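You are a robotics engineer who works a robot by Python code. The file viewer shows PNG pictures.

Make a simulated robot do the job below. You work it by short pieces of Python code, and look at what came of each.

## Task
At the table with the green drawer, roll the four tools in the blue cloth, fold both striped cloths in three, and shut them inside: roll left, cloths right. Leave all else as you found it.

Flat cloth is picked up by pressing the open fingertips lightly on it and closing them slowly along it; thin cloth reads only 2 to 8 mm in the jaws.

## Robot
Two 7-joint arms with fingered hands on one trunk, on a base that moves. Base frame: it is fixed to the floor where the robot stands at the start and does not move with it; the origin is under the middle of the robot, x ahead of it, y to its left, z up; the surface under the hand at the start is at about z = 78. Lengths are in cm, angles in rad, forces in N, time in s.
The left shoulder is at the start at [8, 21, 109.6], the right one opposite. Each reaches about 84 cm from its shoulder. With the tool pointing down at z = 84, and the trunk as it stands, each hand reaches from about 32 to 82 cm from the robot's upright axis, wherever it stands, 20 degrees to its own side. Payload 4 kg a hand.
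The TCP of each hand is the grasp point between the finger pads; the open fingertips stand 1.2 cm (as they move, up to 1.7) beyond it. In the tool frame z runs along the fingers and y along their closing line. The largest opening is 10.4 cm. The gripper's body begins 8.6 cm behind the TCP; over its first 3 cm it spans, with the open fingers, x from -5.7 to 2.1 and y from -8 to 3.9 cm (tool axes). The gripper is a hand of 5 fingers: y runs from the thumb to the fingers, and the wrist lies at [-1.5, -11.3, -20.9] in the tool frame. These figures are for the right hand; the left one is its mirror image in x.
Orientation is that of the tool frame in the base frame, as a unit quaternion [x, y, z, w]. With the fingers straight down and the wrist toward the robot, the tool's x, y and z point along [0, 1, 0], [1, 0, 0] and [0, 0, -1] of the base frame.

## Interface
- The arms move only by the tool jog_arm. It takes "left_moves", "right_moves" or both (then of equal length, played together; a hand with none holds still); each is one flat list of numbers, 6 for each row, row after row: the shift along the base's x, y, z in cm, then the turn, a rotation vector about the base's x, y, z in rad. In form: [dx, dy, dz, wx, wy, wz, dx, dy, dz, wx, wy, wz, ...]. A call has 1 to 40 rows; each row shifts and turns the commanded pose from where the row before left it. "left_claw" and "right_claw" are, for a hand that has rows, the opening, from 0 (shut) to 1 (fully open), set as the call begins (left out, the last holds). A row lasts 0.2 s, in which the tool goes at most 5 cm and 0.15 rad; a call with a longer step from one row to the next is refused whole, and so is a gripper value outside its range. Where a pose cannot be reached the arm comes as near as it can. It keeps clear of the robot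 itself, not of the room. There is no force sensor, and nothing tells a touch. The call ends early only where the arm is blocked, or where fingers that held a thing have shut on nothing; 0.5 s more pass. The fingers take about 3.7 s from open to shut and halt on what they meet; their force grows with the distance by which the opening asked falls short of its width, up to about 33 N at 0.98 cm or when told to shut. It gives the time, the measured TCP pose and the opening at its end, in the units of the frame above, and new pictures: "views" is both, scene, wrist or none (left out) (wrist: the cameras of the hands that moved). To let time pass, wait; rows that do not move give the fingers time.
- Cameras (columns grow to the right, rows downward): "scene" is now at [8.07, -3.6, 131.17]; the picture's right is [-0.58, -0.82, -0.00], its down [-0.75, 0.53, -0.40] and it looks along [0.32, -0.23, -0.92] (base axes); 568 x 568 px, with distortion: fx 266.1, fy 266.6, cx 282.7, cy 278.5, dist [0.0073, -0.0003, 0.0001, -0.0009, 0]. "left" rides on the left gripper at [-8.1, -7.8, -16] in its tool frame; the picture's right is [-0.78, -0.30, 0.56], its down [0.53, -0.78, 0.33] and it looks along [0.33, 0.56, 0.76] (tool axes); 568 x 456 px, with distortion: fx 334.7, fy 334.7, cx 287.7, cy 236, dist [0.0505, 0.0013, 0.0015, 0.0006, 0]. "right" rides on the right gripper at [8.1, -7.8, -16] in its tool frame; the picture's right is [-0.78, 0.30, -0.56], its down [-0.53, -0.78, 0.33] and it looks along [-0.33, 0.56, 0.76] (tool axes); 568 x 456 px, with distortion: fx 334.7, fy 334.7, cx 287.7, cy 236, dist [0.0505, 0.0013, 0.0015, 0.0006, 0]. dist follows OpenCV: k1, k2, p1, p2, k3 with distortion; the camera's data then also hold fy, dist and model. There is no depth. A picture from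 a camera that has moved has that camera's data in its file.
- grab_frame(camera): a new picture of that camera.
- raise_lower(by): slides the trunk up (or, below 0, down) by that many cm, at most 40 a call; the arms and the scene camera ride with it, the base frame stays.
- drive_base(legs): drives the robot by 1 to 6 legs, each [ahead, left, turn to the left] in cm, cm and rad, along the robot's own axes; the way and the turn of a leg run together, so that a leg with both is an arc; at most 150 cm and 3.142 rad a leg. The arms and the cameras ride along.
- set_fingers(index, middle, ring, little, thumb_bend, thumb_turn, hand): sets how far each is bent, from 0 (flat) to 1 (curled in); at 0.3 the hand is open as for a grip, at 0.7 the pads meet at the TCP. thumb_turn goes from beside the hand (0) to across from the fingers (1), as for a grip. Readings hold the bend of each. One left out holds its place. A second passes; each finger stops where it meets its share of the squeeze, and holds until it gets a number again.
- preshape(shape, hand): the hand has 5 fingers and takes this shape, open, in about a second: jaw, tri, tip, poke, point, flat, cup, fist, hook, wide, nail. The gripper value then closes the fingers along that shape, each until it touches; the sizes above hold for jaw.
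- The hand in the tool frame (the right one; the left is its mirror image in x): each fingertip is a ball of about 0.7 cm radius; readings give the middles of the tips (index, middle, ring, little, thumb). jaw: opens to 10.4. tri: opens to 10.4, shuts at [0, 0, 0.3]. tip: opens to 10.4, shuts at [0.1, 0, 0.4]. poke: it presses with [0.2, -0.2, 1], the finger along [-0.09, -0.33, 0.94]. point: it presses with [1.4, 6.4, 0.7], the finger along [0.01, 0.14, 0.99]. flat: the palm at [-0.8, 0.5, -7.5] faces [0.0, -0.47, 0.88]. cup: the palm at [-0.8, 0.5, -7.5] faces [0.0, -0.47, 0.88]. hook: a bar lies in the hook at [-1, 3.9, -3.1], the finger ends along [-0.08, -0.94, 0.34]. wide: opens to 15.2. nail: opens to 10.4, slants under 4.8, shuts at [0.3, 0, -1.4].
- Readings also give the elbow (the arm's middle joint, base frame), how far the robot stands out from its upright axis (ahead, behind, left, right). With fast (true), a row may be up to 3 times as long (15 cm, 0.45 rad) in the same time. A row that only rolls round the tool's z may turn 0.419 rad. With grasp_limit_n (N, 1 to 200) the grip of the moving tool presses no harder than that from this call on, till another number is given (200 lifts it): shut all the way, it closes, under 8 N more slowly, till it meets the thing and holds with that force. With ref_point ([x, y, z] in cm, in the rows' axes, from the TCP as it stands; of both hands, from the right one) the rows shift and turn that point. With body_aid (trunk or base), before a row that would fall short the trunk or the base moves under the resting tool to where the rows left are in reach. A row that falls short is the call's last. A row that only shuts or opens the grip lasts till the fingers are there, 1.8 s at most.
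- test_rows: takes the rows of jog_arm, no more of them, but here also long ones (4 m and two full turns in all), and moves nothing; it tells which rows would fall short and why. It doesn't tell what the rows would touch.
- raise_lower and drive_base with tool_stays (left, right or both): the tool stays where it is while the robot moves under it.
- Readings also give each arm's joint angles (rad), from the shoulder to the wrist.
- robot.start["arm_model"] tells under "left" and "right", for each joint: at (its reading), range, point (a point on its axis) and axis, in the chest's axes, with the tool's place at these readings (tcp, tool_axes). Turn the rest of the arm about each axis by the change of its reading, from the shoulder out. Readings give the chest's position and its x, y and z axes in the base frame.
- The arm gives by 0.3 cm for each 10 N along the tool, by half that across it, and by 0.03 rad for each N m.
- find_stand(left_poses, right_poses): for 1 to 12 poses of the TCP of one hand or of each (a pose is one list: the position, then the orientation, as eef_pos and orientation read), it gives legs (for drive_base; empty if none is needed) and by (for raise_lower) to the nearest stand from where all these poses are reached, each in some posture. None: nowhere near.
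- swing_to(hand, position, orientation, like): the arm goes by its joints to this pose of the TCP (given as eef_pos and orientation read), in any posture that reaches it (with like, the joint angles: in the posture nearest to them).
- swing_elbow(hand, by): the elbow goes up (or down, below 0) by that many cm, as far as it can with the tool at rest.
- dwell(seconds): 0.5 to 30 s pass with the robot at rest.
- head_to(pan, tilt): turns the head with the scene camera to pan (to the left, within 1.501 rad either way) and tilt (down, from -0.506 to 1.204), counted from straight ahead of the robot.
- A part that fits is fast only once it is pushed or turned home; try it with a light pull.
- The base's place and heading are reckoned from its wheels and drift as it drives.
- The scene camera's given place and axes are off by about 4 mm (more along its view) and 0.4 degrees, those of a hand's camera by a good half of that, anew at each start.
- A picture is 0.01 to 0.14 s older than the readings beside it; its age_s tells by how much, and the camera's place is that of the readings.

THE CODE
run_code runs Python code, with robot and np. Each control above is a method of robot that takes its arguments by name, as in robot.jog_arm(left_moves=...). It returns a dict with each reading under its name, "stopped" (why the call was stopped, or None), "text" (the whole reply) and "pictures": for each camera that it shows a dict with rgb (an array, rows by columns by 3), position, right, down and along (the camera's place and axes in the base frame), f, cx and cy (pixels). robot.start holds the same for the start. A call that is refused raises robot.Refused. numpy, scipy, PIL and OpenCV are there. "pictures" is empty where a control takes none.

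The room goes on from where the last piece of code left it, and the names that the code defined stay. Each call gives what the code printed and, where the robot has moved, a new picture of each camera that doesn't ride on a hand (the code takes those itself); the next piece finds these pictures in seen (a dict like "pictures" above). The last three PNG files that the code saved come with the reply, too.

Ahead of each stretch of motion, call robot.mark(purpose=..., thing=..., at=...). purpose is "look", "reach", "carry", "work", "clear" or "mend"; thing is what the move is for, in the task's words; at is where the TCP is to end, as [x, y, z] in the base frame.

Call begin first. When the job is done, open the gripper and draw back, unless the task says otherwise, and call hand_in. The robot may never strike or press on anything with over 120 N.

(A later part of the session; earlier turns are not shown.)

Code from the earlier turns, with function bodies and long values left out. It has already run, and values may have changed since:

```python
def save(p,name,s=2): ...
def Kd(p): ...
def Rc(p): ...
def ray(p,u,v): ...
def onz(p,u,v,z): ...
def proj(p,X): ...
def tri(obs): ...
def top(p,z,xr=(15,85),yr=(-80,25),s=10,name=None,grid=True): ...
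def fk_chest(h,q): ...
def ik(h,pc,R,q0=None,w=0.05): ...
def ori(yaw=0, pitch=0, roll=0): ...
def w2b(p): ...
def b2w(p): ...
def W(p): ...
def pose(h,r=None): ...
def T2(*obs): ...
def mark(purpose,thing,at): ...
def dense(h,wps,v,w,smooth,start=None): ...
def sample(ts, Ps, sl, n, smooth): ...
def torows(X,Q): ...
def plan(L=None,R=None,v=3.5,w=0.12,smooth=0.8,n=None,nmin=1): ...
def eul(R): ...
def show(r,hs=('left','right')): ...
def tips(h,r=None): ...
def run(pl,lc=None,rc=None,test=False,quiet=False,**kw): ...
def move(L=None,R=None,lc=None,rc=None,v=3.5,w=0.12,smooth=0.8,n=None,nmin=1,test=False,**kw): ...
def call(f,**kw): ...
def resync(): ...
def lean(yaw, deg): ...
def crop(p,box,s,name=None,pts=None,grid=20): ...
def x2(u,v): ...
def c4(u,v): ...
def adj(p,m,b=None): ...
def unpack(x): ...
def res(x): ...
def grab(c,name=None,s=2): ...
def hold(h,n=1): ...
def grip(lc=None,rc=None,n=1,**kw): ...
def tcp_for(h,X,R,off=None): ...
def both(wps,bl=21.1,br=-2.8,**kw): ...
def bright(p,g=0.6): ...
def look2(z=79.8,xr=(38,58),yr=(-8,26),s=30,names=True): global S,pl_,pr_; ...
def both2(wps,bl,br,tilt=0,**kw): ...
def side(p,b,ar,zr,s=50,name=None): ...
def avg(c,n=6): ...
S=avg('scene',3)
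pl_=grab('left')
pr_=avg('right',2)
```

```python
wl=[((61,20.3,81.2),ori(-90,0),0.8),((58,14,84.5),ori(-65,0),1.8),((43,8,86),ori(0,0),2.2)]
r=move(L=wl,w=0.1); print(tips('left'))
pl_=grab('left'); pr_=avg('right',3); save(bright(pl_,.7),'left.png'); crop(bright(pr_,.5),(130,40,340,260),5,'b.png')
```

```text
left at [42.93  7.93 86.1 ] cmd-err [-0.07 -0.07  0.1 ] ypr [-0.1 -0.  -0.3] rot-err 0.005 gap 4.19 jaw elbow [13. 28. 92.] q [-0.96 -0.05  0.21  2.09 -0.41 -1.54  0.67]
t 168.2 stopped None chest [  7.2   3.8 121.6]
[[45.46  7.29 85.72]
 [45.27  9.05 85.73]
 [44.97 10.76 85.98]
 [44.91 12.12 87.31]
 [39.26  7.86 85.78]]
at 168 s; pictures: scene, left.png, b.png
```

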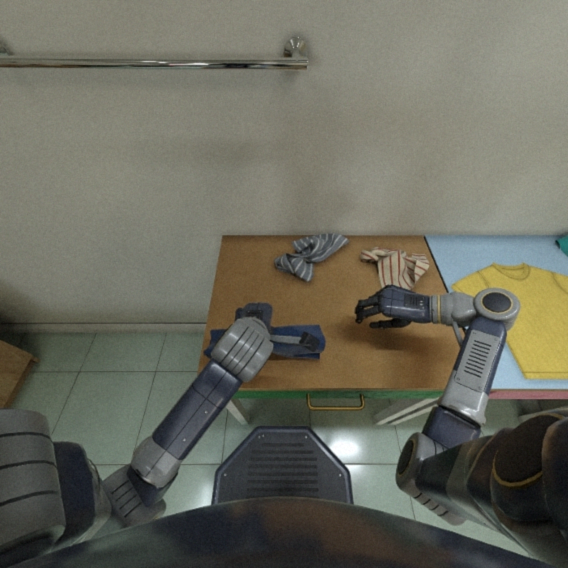

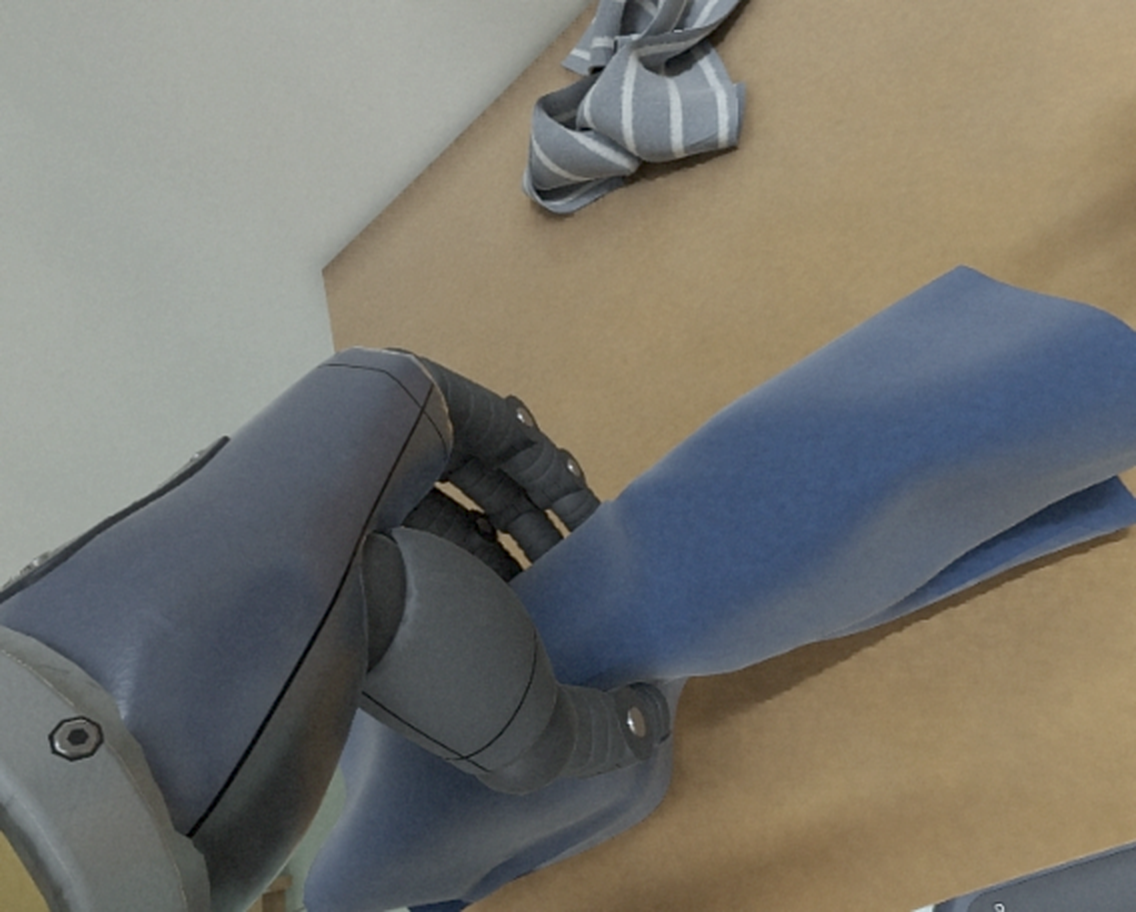

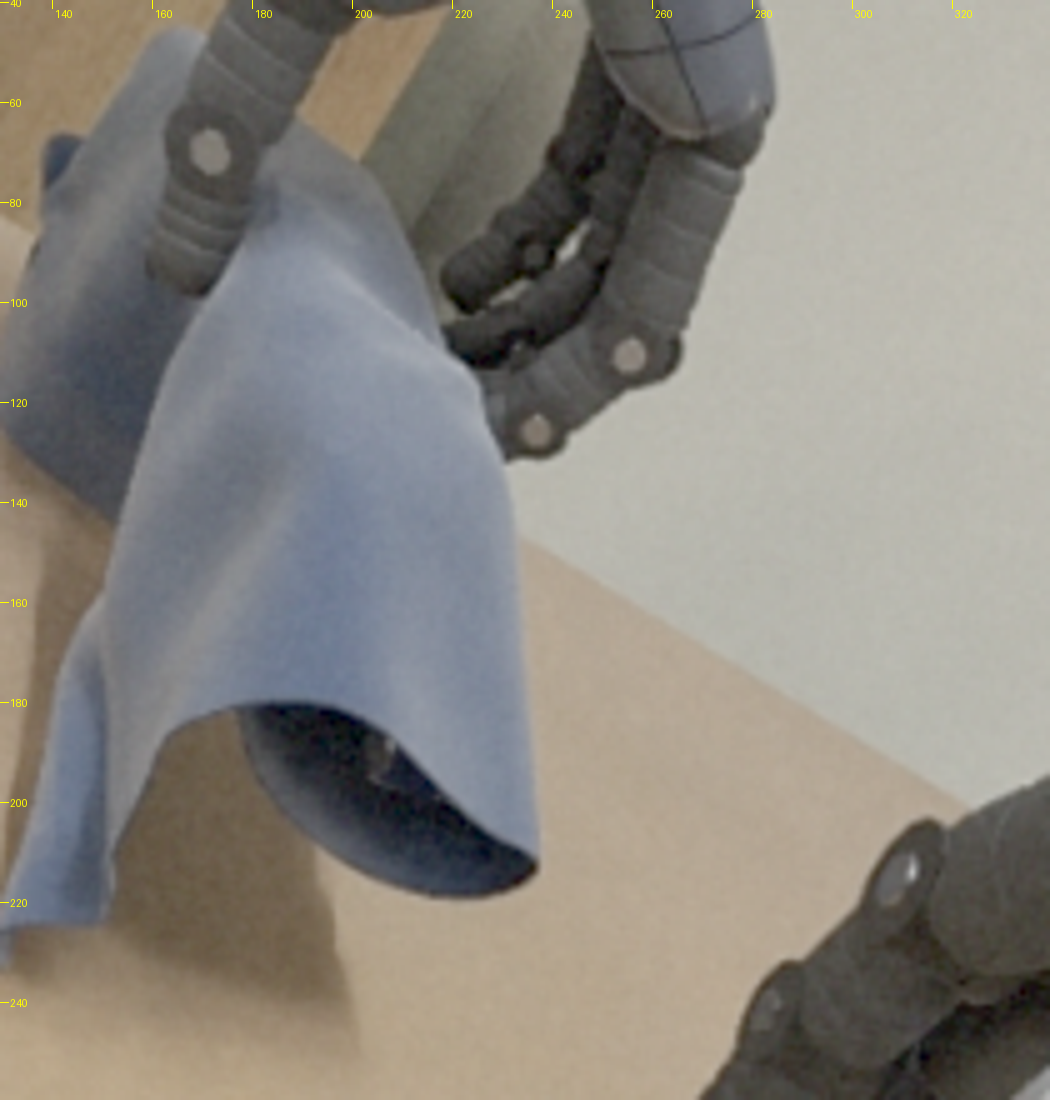

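```python
r=move(L=[((43.3,8,83.5),ori(0,-5)),((45.5,8,81.3),ori(0,-5)),((47.3,8,79.75),ori(0,0))],v=0.8,smooth=0.5)
r=grip(lc=6.0,grasp_limit_n=6)
r=move(L=[((47.3,8,83.5),None,1.2),((43,18.5,86),ori(0,0))],R=[((44,-12,87),ori(35,10)),((42,-3.5,86),ori(0,0))],v=2.5)
r=call('preshape',shape='tri',hand='left')
look2(z=78.4,xr=(32,56),s=30)
```

```text
left at [47.27  7.94 79.84] cmd-err [-0.03 -0.06  0.09] ypr [ 0.1 -0.2 -0. ] rot-err 0.004 gap 4.19 jaw elbow [13. 27. 92.] q [-0.89 -0.03  0.25  1.84 -0.38 -1.3   0.65]
t 171.1 stopped None chest [  7.2   3.8 121.6]
left at [47.24  7.93 79.88] cmd-err [-0.06 -0.07  0.13] ypr [ 0.1 -0.1  0.1] rot-err 0.003 gap 5.86 jaw elbow [13. 27. 92.] q [-0.89 -0.03  0.25  1.84 -0.38 -1.3   0.66]
t 172.2 stopped None chest [  7.2   3.8 121.6]
left at [42.96 18.44 86.14] cmd-err [-0.04 -0.06  0.14] ypr [ 0.1 -0.1  0.1] rot-err 0.003 gap 5.88 jaw elbow [ 8. 32. 93.] q [-0.8  -0.28  0.43  2.24 -0.14 -1.39  0.41]
right at [41.93 -3.61 86.07] cmd-err [-0.07 -0.11  0.07] ypr [ 0.1  0.1 -0.1] rot-err 0.003 gap 2.56 tri elbow [  3. -10.  95.] q [ 0.68 -0.43 -1.09  2.17 -0.53 -1.3   0.2 ]
t 175.9 stopped None chest [  7.1   3.9 121.6]
at 177 s; pictures: scene, left.png, right.png, tl.png
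```

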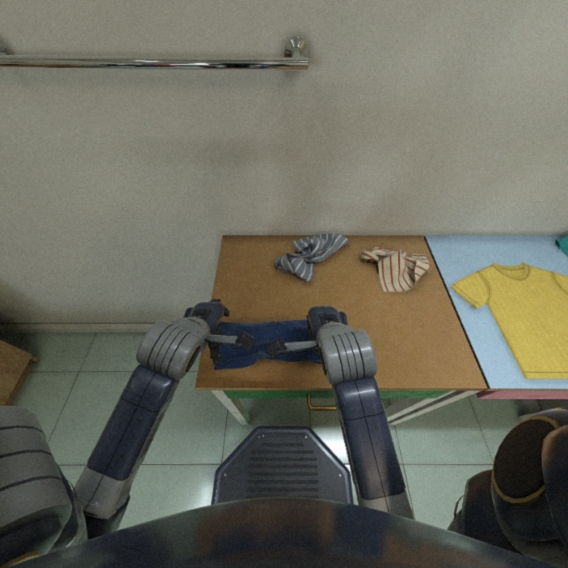

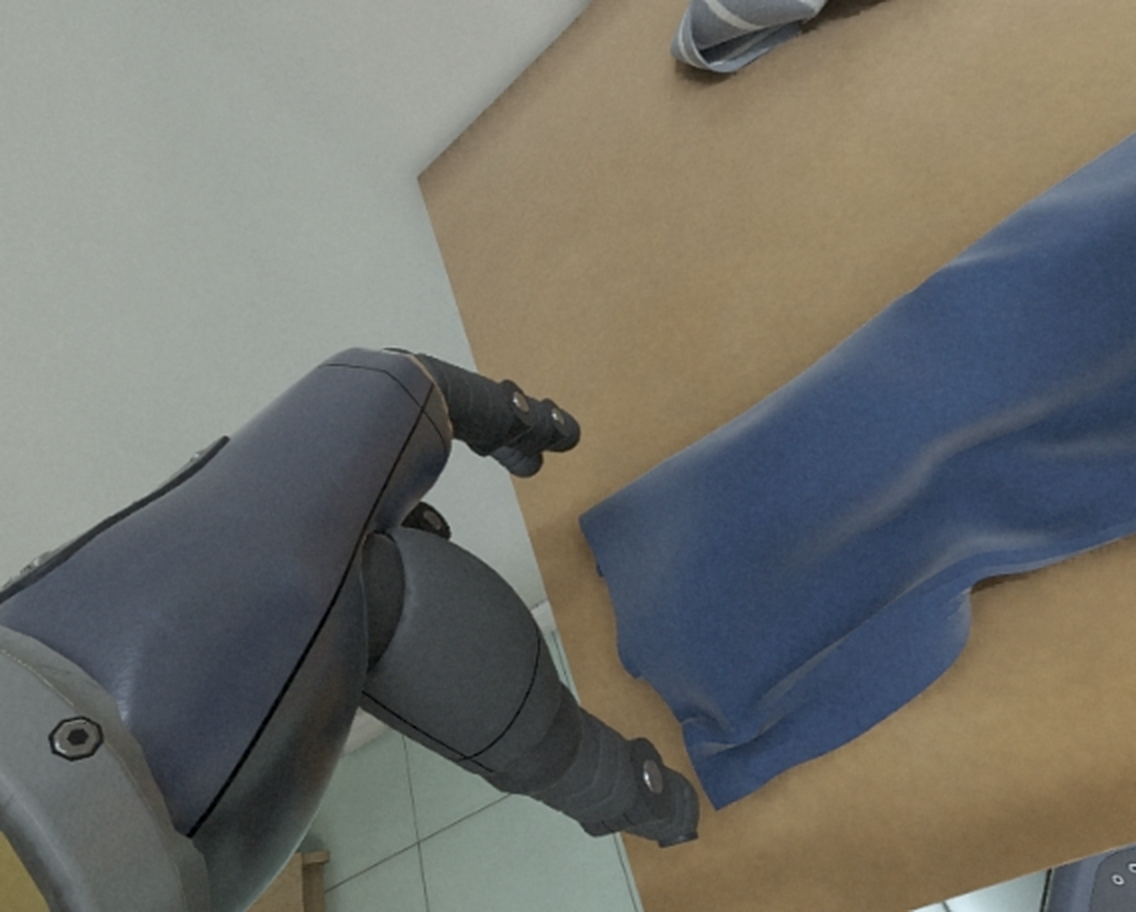

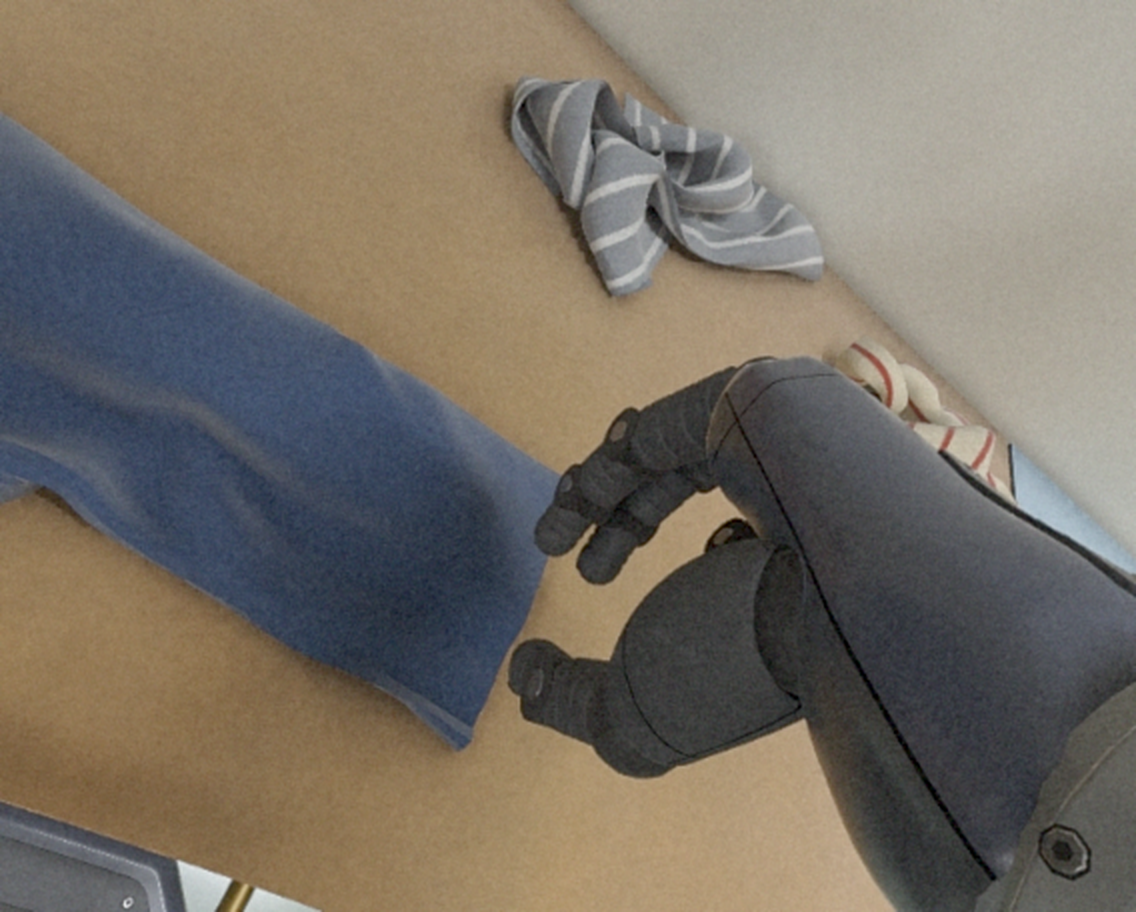

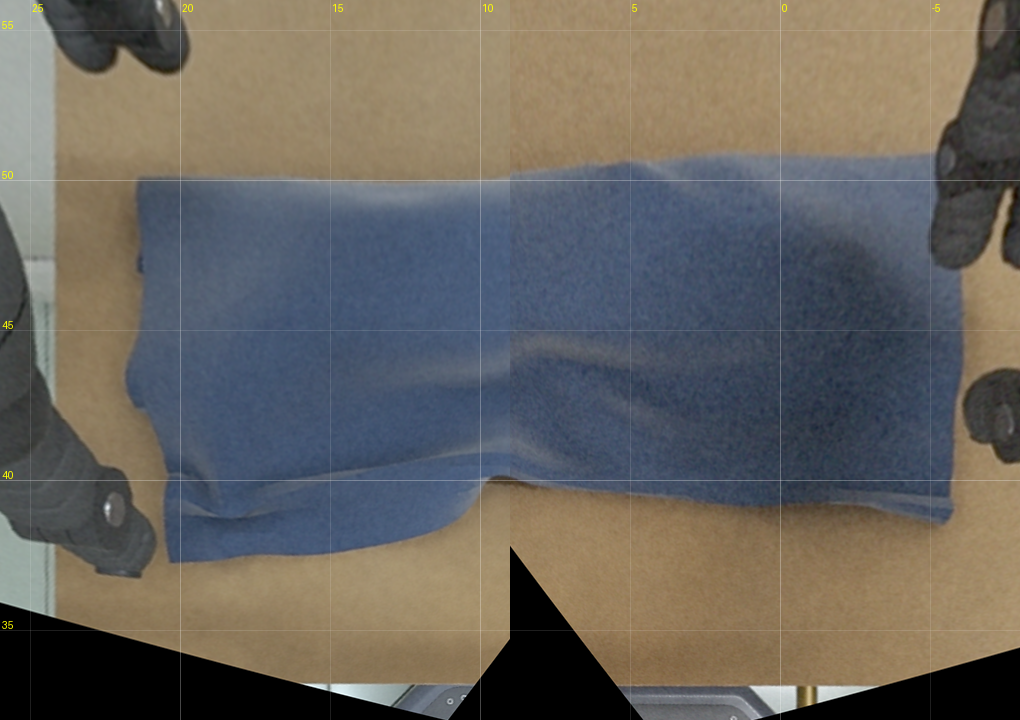

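```python
mark('mend','the end of the blue cloth, to unwind it',(39.4,18.6,79))
r=move(L=[((39.45,18.6,80.6),ori(0,0,-2))],R=[((40.85,-3.7,80.6),ori(0,0,2))],lc=2.2,rc=2.2,n=15,grasp_limit_n=6)
r=move(L=[((39.45,18.6,79.0),None,0.6)],R=[((40.85,-3.7,79.05),None,0.6)],smooth=0.4)
r=move(L=[((40.1,18.6,79.0),None)],R=[((41.5,-3.7,79.05),None)],lc=0,rc=0,n=6,smooth=0.5)
print(tips('left')[[0,1,4]],tips('right')[[0,1,4]])
r=move(L=[((40.5,18.6,81),None,0.8),((42.5,18.6,85),None)],R=[((41.8,-3.7,81),None,0.8),((43.5,-3.7,85),None)],v=1.4,smooth=0.5)
look2(z=79.5,xr=(32,56),s=30)
```

```text
left at [39.3  18.55 80.72] cmd-err [-0.15 -0.05  0.12] ypr [ 0.  -0.3 -2. ] rot-err 0.005 gap 2.37 tri elbow [ 3. 36. 97.] q [-0.78 -0.53  0.29  2.18 -0.18 -1.11  0.61]
right at [40.71 -3.74 80.71] cmd-err [-0.14 -0.04  0.11] ypr [ 0.1 -0.1  1.9] rot-err 0.003 gap 2.22 tri elbow [  0. -10.  96.] q [ 0.51 -0.52 -0.8   2.08 -0.46 -1.04  0.2 ]
t 180.8 stopped None chest [  7.1   4.  121.6]
left at [39.29 18.48 79.24] cmd-err [-0.16 -0.12  0.24] ypr [ 0.  -0.1 -2. ] rot-err 0.003 gap 2.38 tri elbow [ 3. 37. 97.] q [-0.8  -0.54  0.29  2.14 -0.2  -1.06  0.65]
right at [40.78 -3.78 79.22] cmd-err [-0.07 -0.08  0.17] ypr [0.1 0.1 1.9] rot-err 0.003 gap 2.25 tri elbow [ -0. -10.  96.] q [ 0.5  -0.53 -0.77  2.03 -0.45 -0.99  0.2 ]
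t 182.1 stopped None chest [  7.    4.  121.6]
left at [39.83 18.52 79.34] cmd-err [-0.27 -0.08  0.34] ypr [ 0.  -0.1 -2. ] rot-err 0.003 gap 0.0 tri elbow [ 3. 36. 97.] q [-0.8  -0.52  0.31  2.13 -0.18 -1.07  0.63]
right at [41.26 -3.78 79.4 ] cmd-err [-0.24 -0.08  0.35] ypr [0.1 0.  1.8] rot-err 0.004 gap 0.0 tri elbow [  1. -11.  96.] q [ 0.52 -0.51 -0.79  2.02 -0.45 -1.01  0.21]
t 185.2 stopped None chest [  7.    3.9 121.6]
[[39.84 17.65 78.92]
 [40.16 19.36 78.88]
 [38.97 18.55 78.92]] [[41.34 -2.72 78.98]
 [41.53 -4.6  78.87]
 [40.45 -3.77 78.89]]
left at [42.4  18.57 85.14] cmd-err [-0.1  -0.03  0.14] ypr [ 0.  -0.1 -2. ] rot-err 0.003 gap 0.0 tri elbow [ 6. 33. 94.] q [-0.79 -0.35  0.44  2.24 -0.09 -1.32  0.44]
right at [43.33 -3.78 85.13] cmd-err [-0.17 -0.08  0.13] ypr [ 0.1 -0.   2. ] rot-err 0.002 gap 0.0 tri elbow [  5. -13.  94.] q [ 0.6  -0.32 -1.    2.13 -0.42 -1.3   0.26]
t 187.0 stopped None chest [  7.1   3.9 121.6]
at 188 s; pictures: scene, left.png, right.png, tl.png
```

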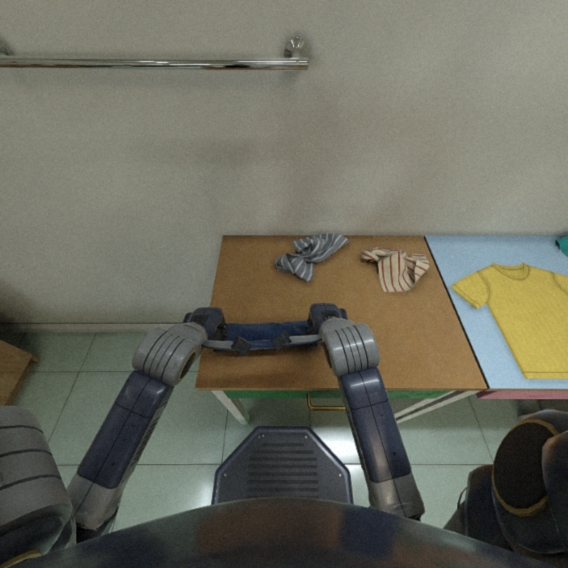

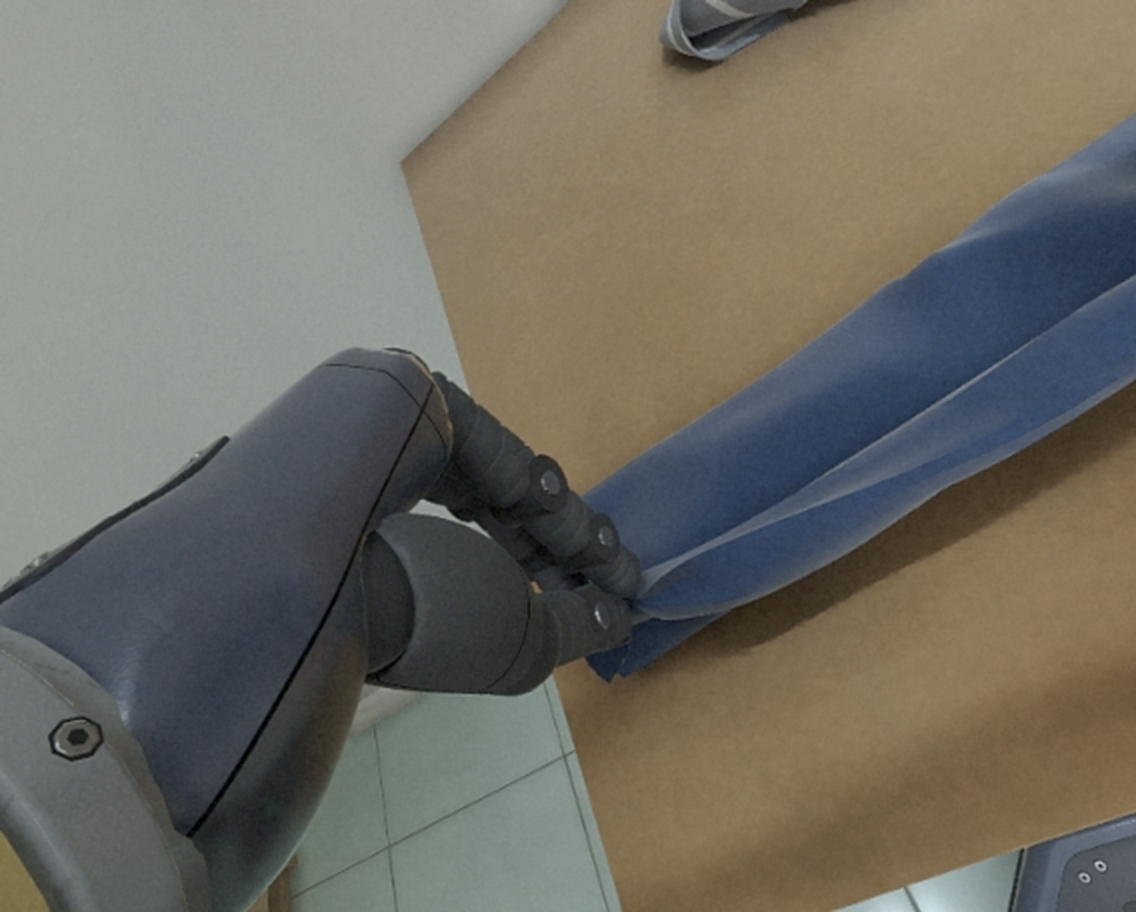

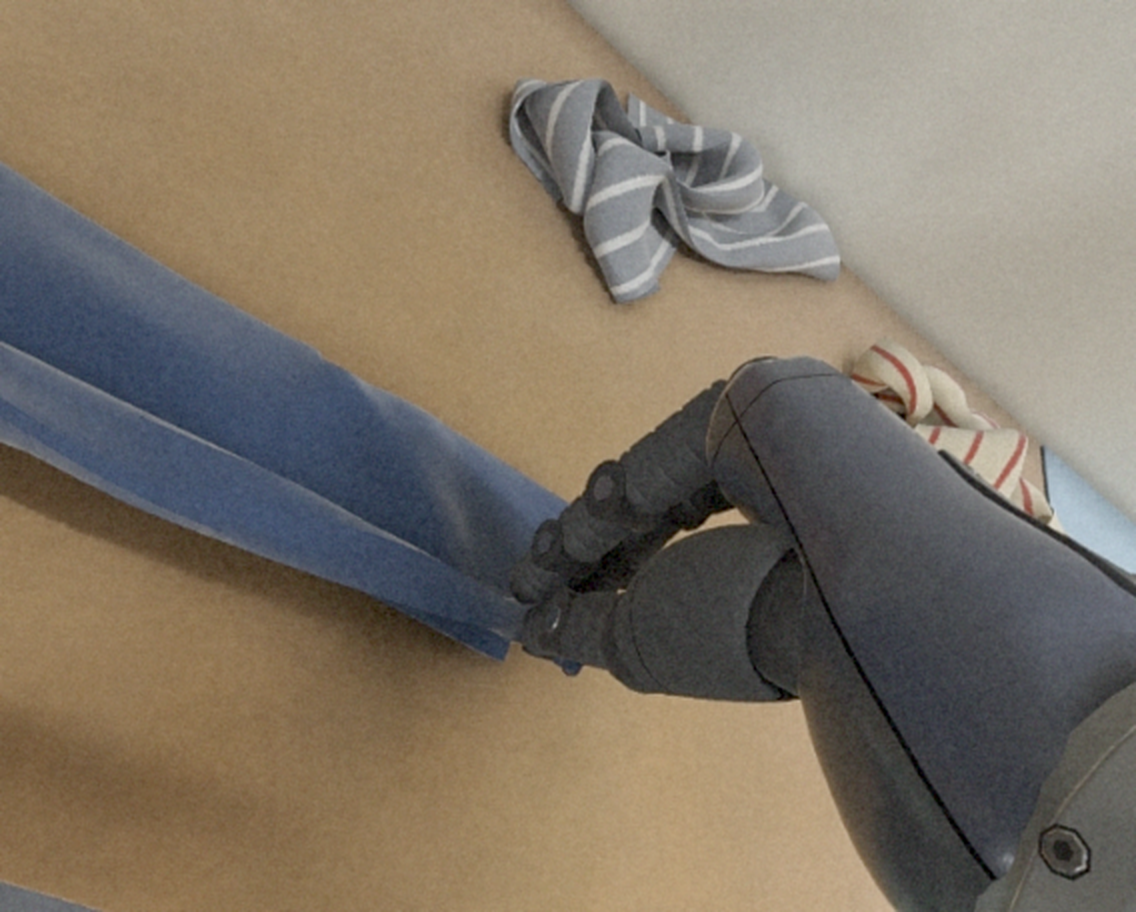

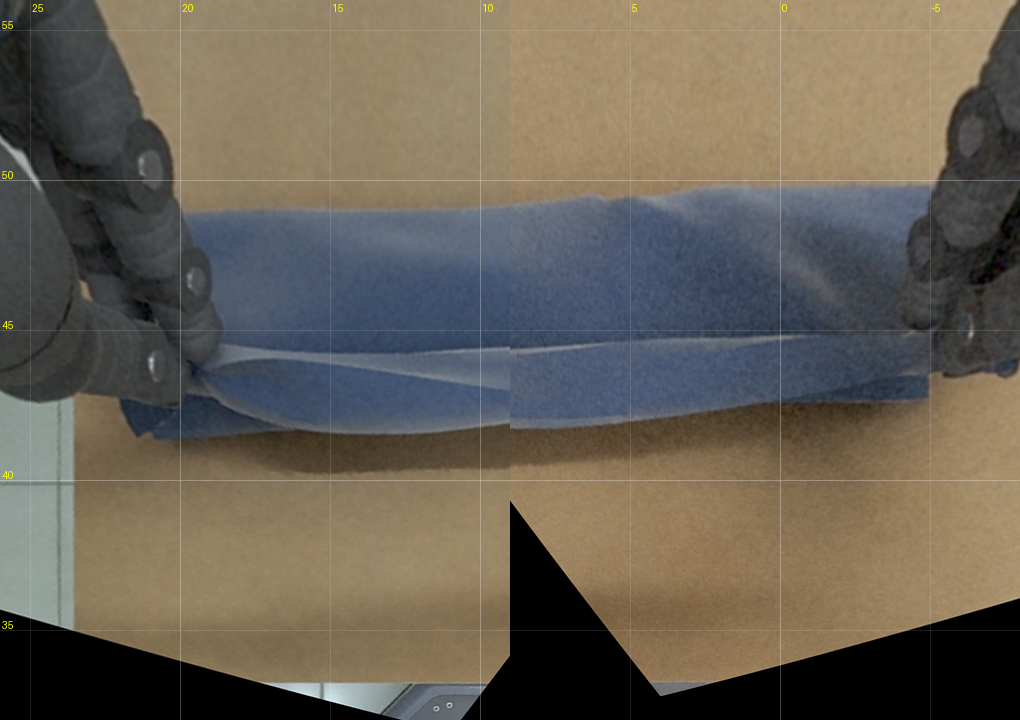

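```python
def pair(wps,bl,br,tilt=0,da=0,**kw):
    return move(L=[((a,bl,z),ori(0,p,-tilt)) for a,z,p in wps],R=[((a+da,br,z),ori(0,p,tilt)) for a,z,p in wps],**kw)
r=pair([(48,88,0),(54,87.3,-5),(58.5,83.5,-10),(60,80.5,-12)],18.6,-3.7,2,da=0.6,v=1.5,smooth=0.6)
look2(z=79.2,xr=(38,66),s=28)
```

```text
left at [59.88 18.51 80.67] cmd-err [-0.12 -0.09  0.17] ypr [  0.1 -11.8  -2. ] rot-err 0.005 gap 0.0 tri elbow [25. 18. 94.] q [-0.56  0.46  0.64  1.46 -0.2  -1.39 -0.08]
right at [60.47 -3.85 80.56] cmd-err [-0.13 -0.15  0.06] ypr [  0.1 -12.2   1.8] rot-err 0.005 gap 0.0 tri elbow [ 30. -24.  97.] q [ 0.32  0.64 -0.96  1.36  0.29 -1.36  0.64]
t 193.3 stopped None chest [  7.3   3.9 121.6]
at 194 s; pictures: scene, left.png, right.png, tl.png
```

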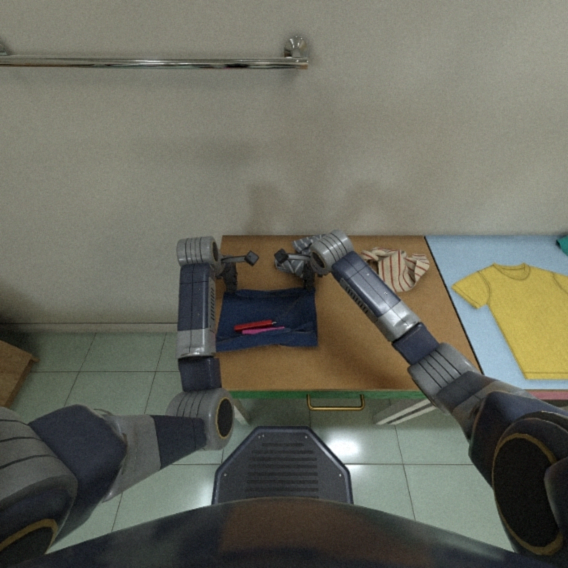

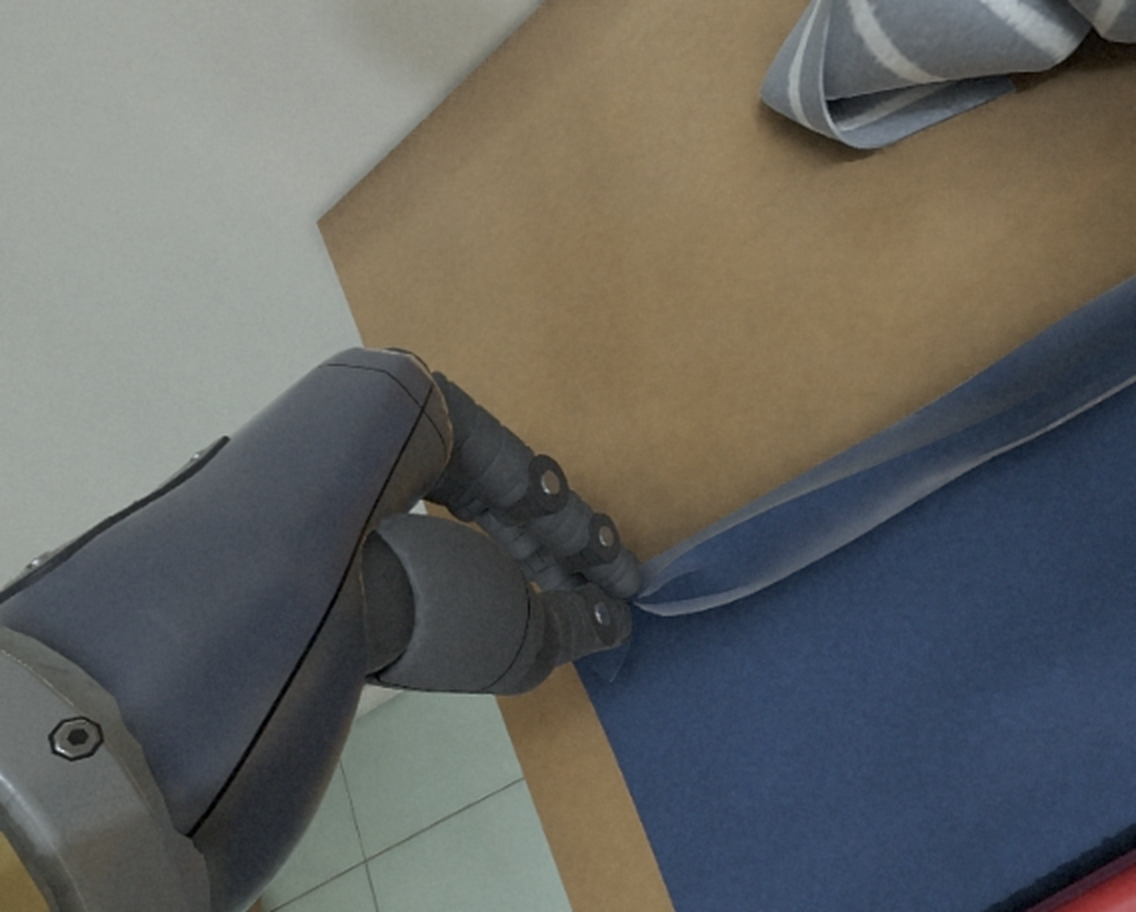

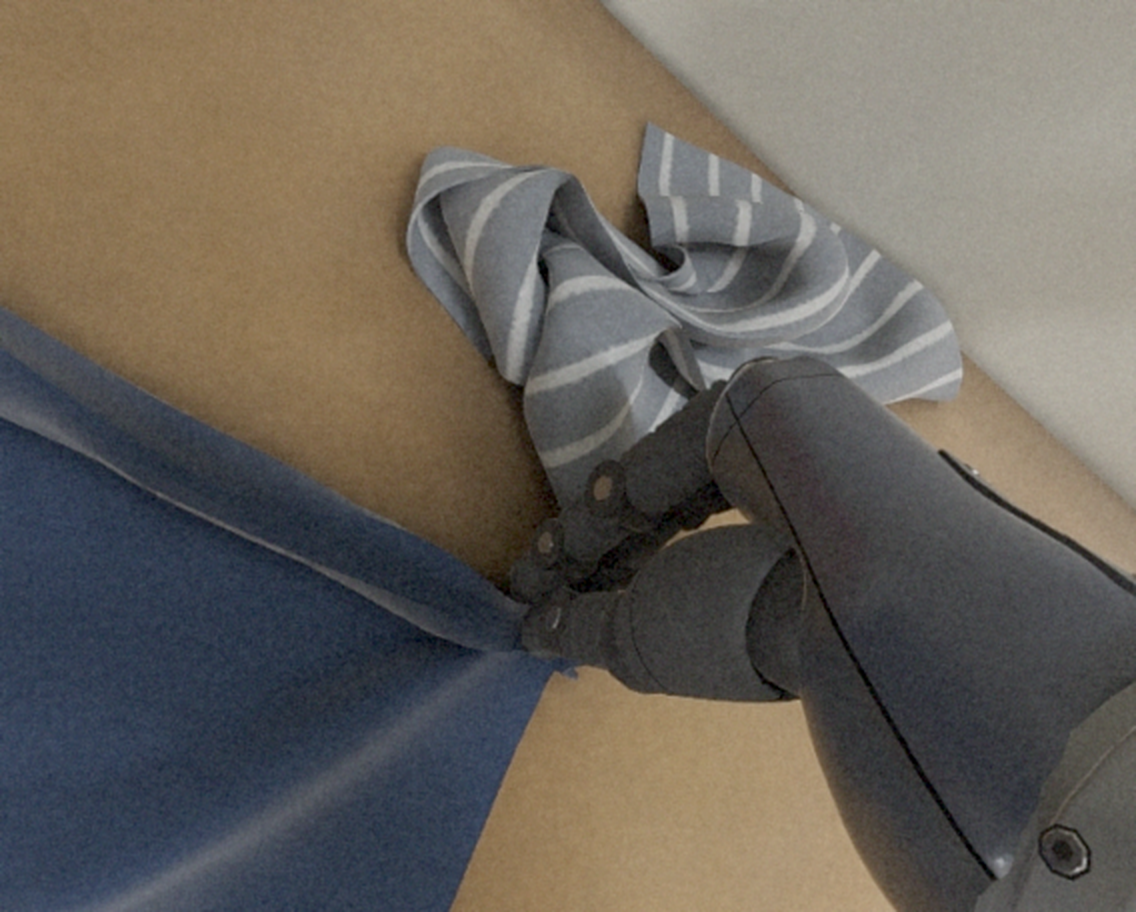

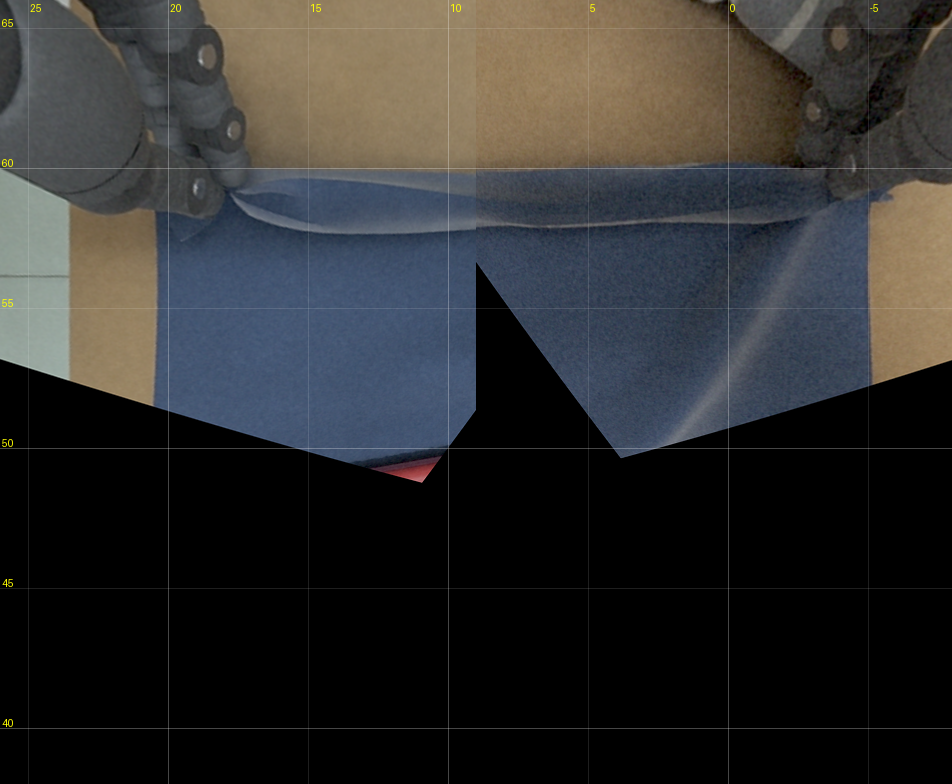

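```python
r=pair([(60.9,80.0,-12)],18.6,-3.7,2,da=0.2,lc=1.8,rc=1.8,n=5,smooth=0.5)
r=move(L=[((61.6,18.6,82.5),None,1.2),((57,17,86),ori(0,-5)),((49,15,86),ori(0,0))],R=[((61.3,-3.9,82.8),None,1.2),((57,-6,86),ori(0,-5)),((51,-8,86),ori(10,0))],v=2.5)
look2(z=79.0,xr=(38,66),s=28); crop(bright(S,.55),(200,270,340,370),8,'a.png')
```

```text
left at [60.79 18.51 80.14] cmd-err [-0.11 -0.09  0.14] ypr [  0.1 -11.8  -2. ] rot-err 0.005 gap 1.94 tri elbow [25. 17. 94.] q [-0.54  0.48  0.63  1.41 -0.21 -1.36 -0.09]
right at [60.94 -3.81 80.09] cmd-err [-0.16 -0.11  0.09] ypr [  0.1 -12.2   1.8] rot-err 0.005 gap 1.86 tri elbow [ 31. -24.  97.] q [ 0.31  0.64 -0.96  1.33  0.29 -1.34  0.64]
t 195.7 stopped None chest [  7.3   3.9 121.6]
left at [48.92 14.95 86.18] cmd-err [-0.08 -0.05  0.18] ypr [ 0.1 -0.   0.2] rot-err 0.004 gap 1.94 tri elbow [13. 25. 92.] q [-0.86  0.    0.5   2.04 -0.22 -1.44  0.32]
right at [50.88 -8.02 86.17] cmd-err [-0.12 -0.02  0.17] ypr [10.  -0.1 -0.1] rot-err 0.002 gap 1.86 tri elbow [ 16. -22.  92.] q [ 0.9   0.16 -1.22  1.99  0.04 -1.4   0.19]
t 198.8 stopped None chest [  7.2   3.9 121.6]
at 199 s; pictures: scene, right.png, tl.png, a.png
```

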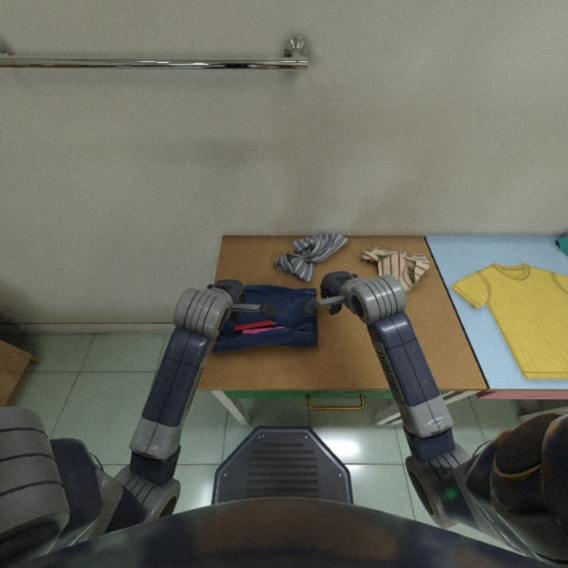

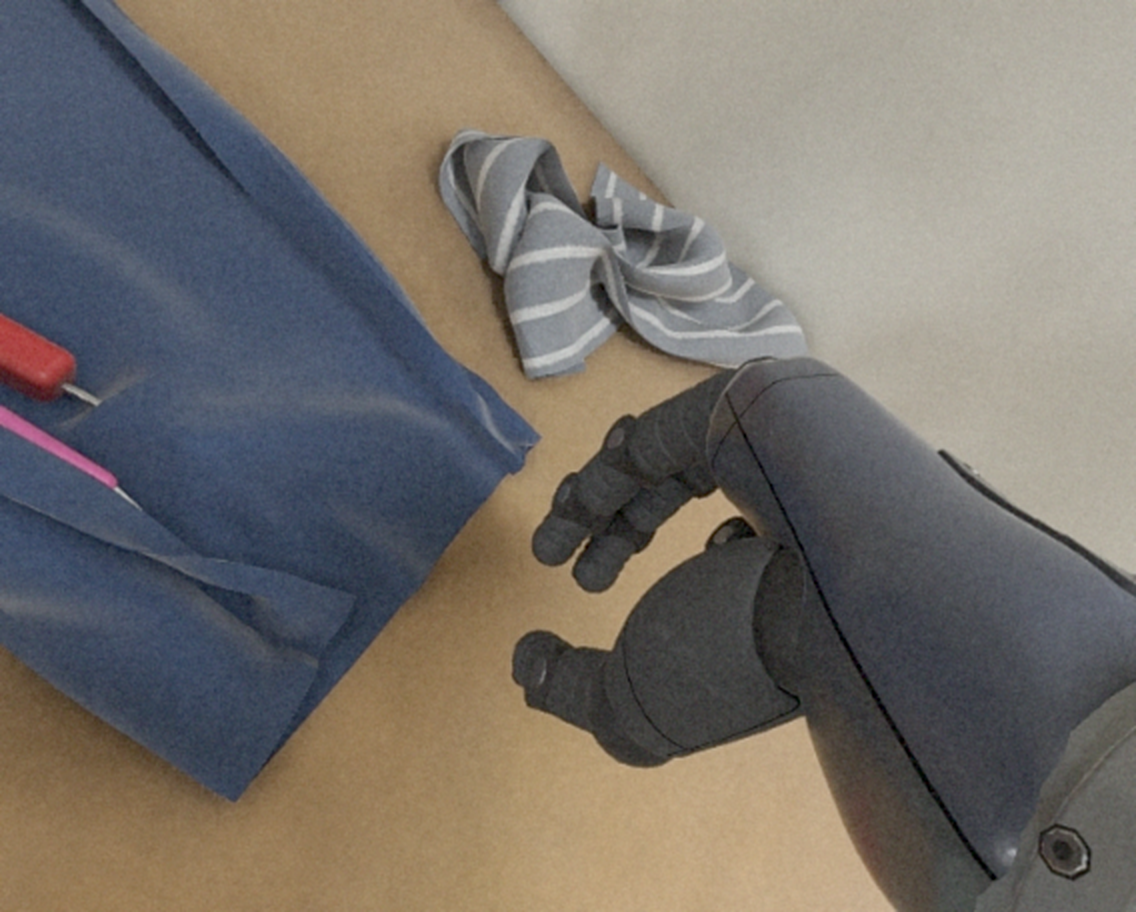

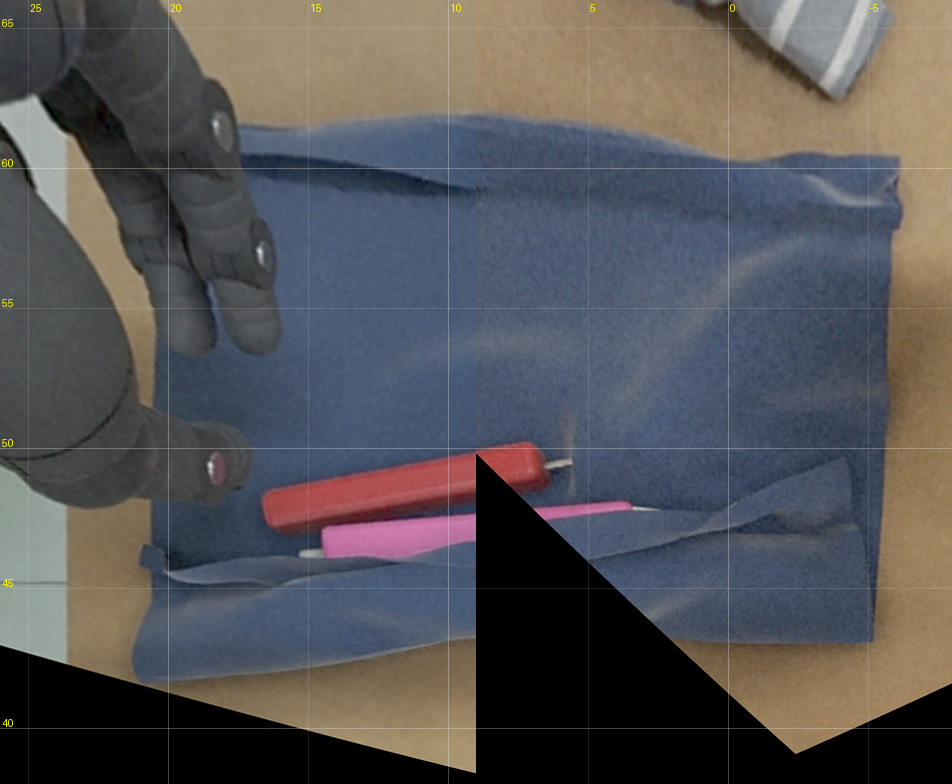

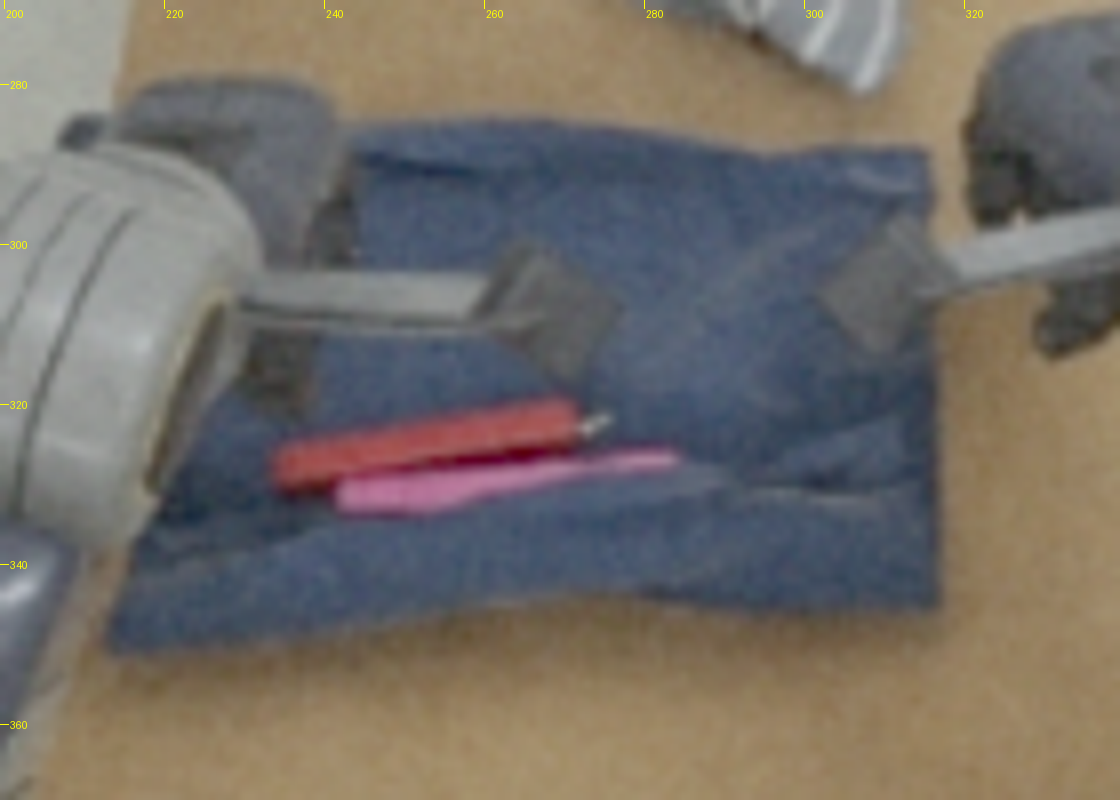

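```python
pl_=avg('left',3); pr_=avg('right',3)
crop(bright(pl_,.55),(220,150,568,456),3,'a.png'); crop(bright(pr_,.5),(0,120,290,420),4,'b.png')
top(bright(pl_,.55),79.3,xr=(40,56),yr=(-4,24),s=40,name='tl.png')
```

```text
at 199 s; pictures: a.png, b.png, tl.png
```

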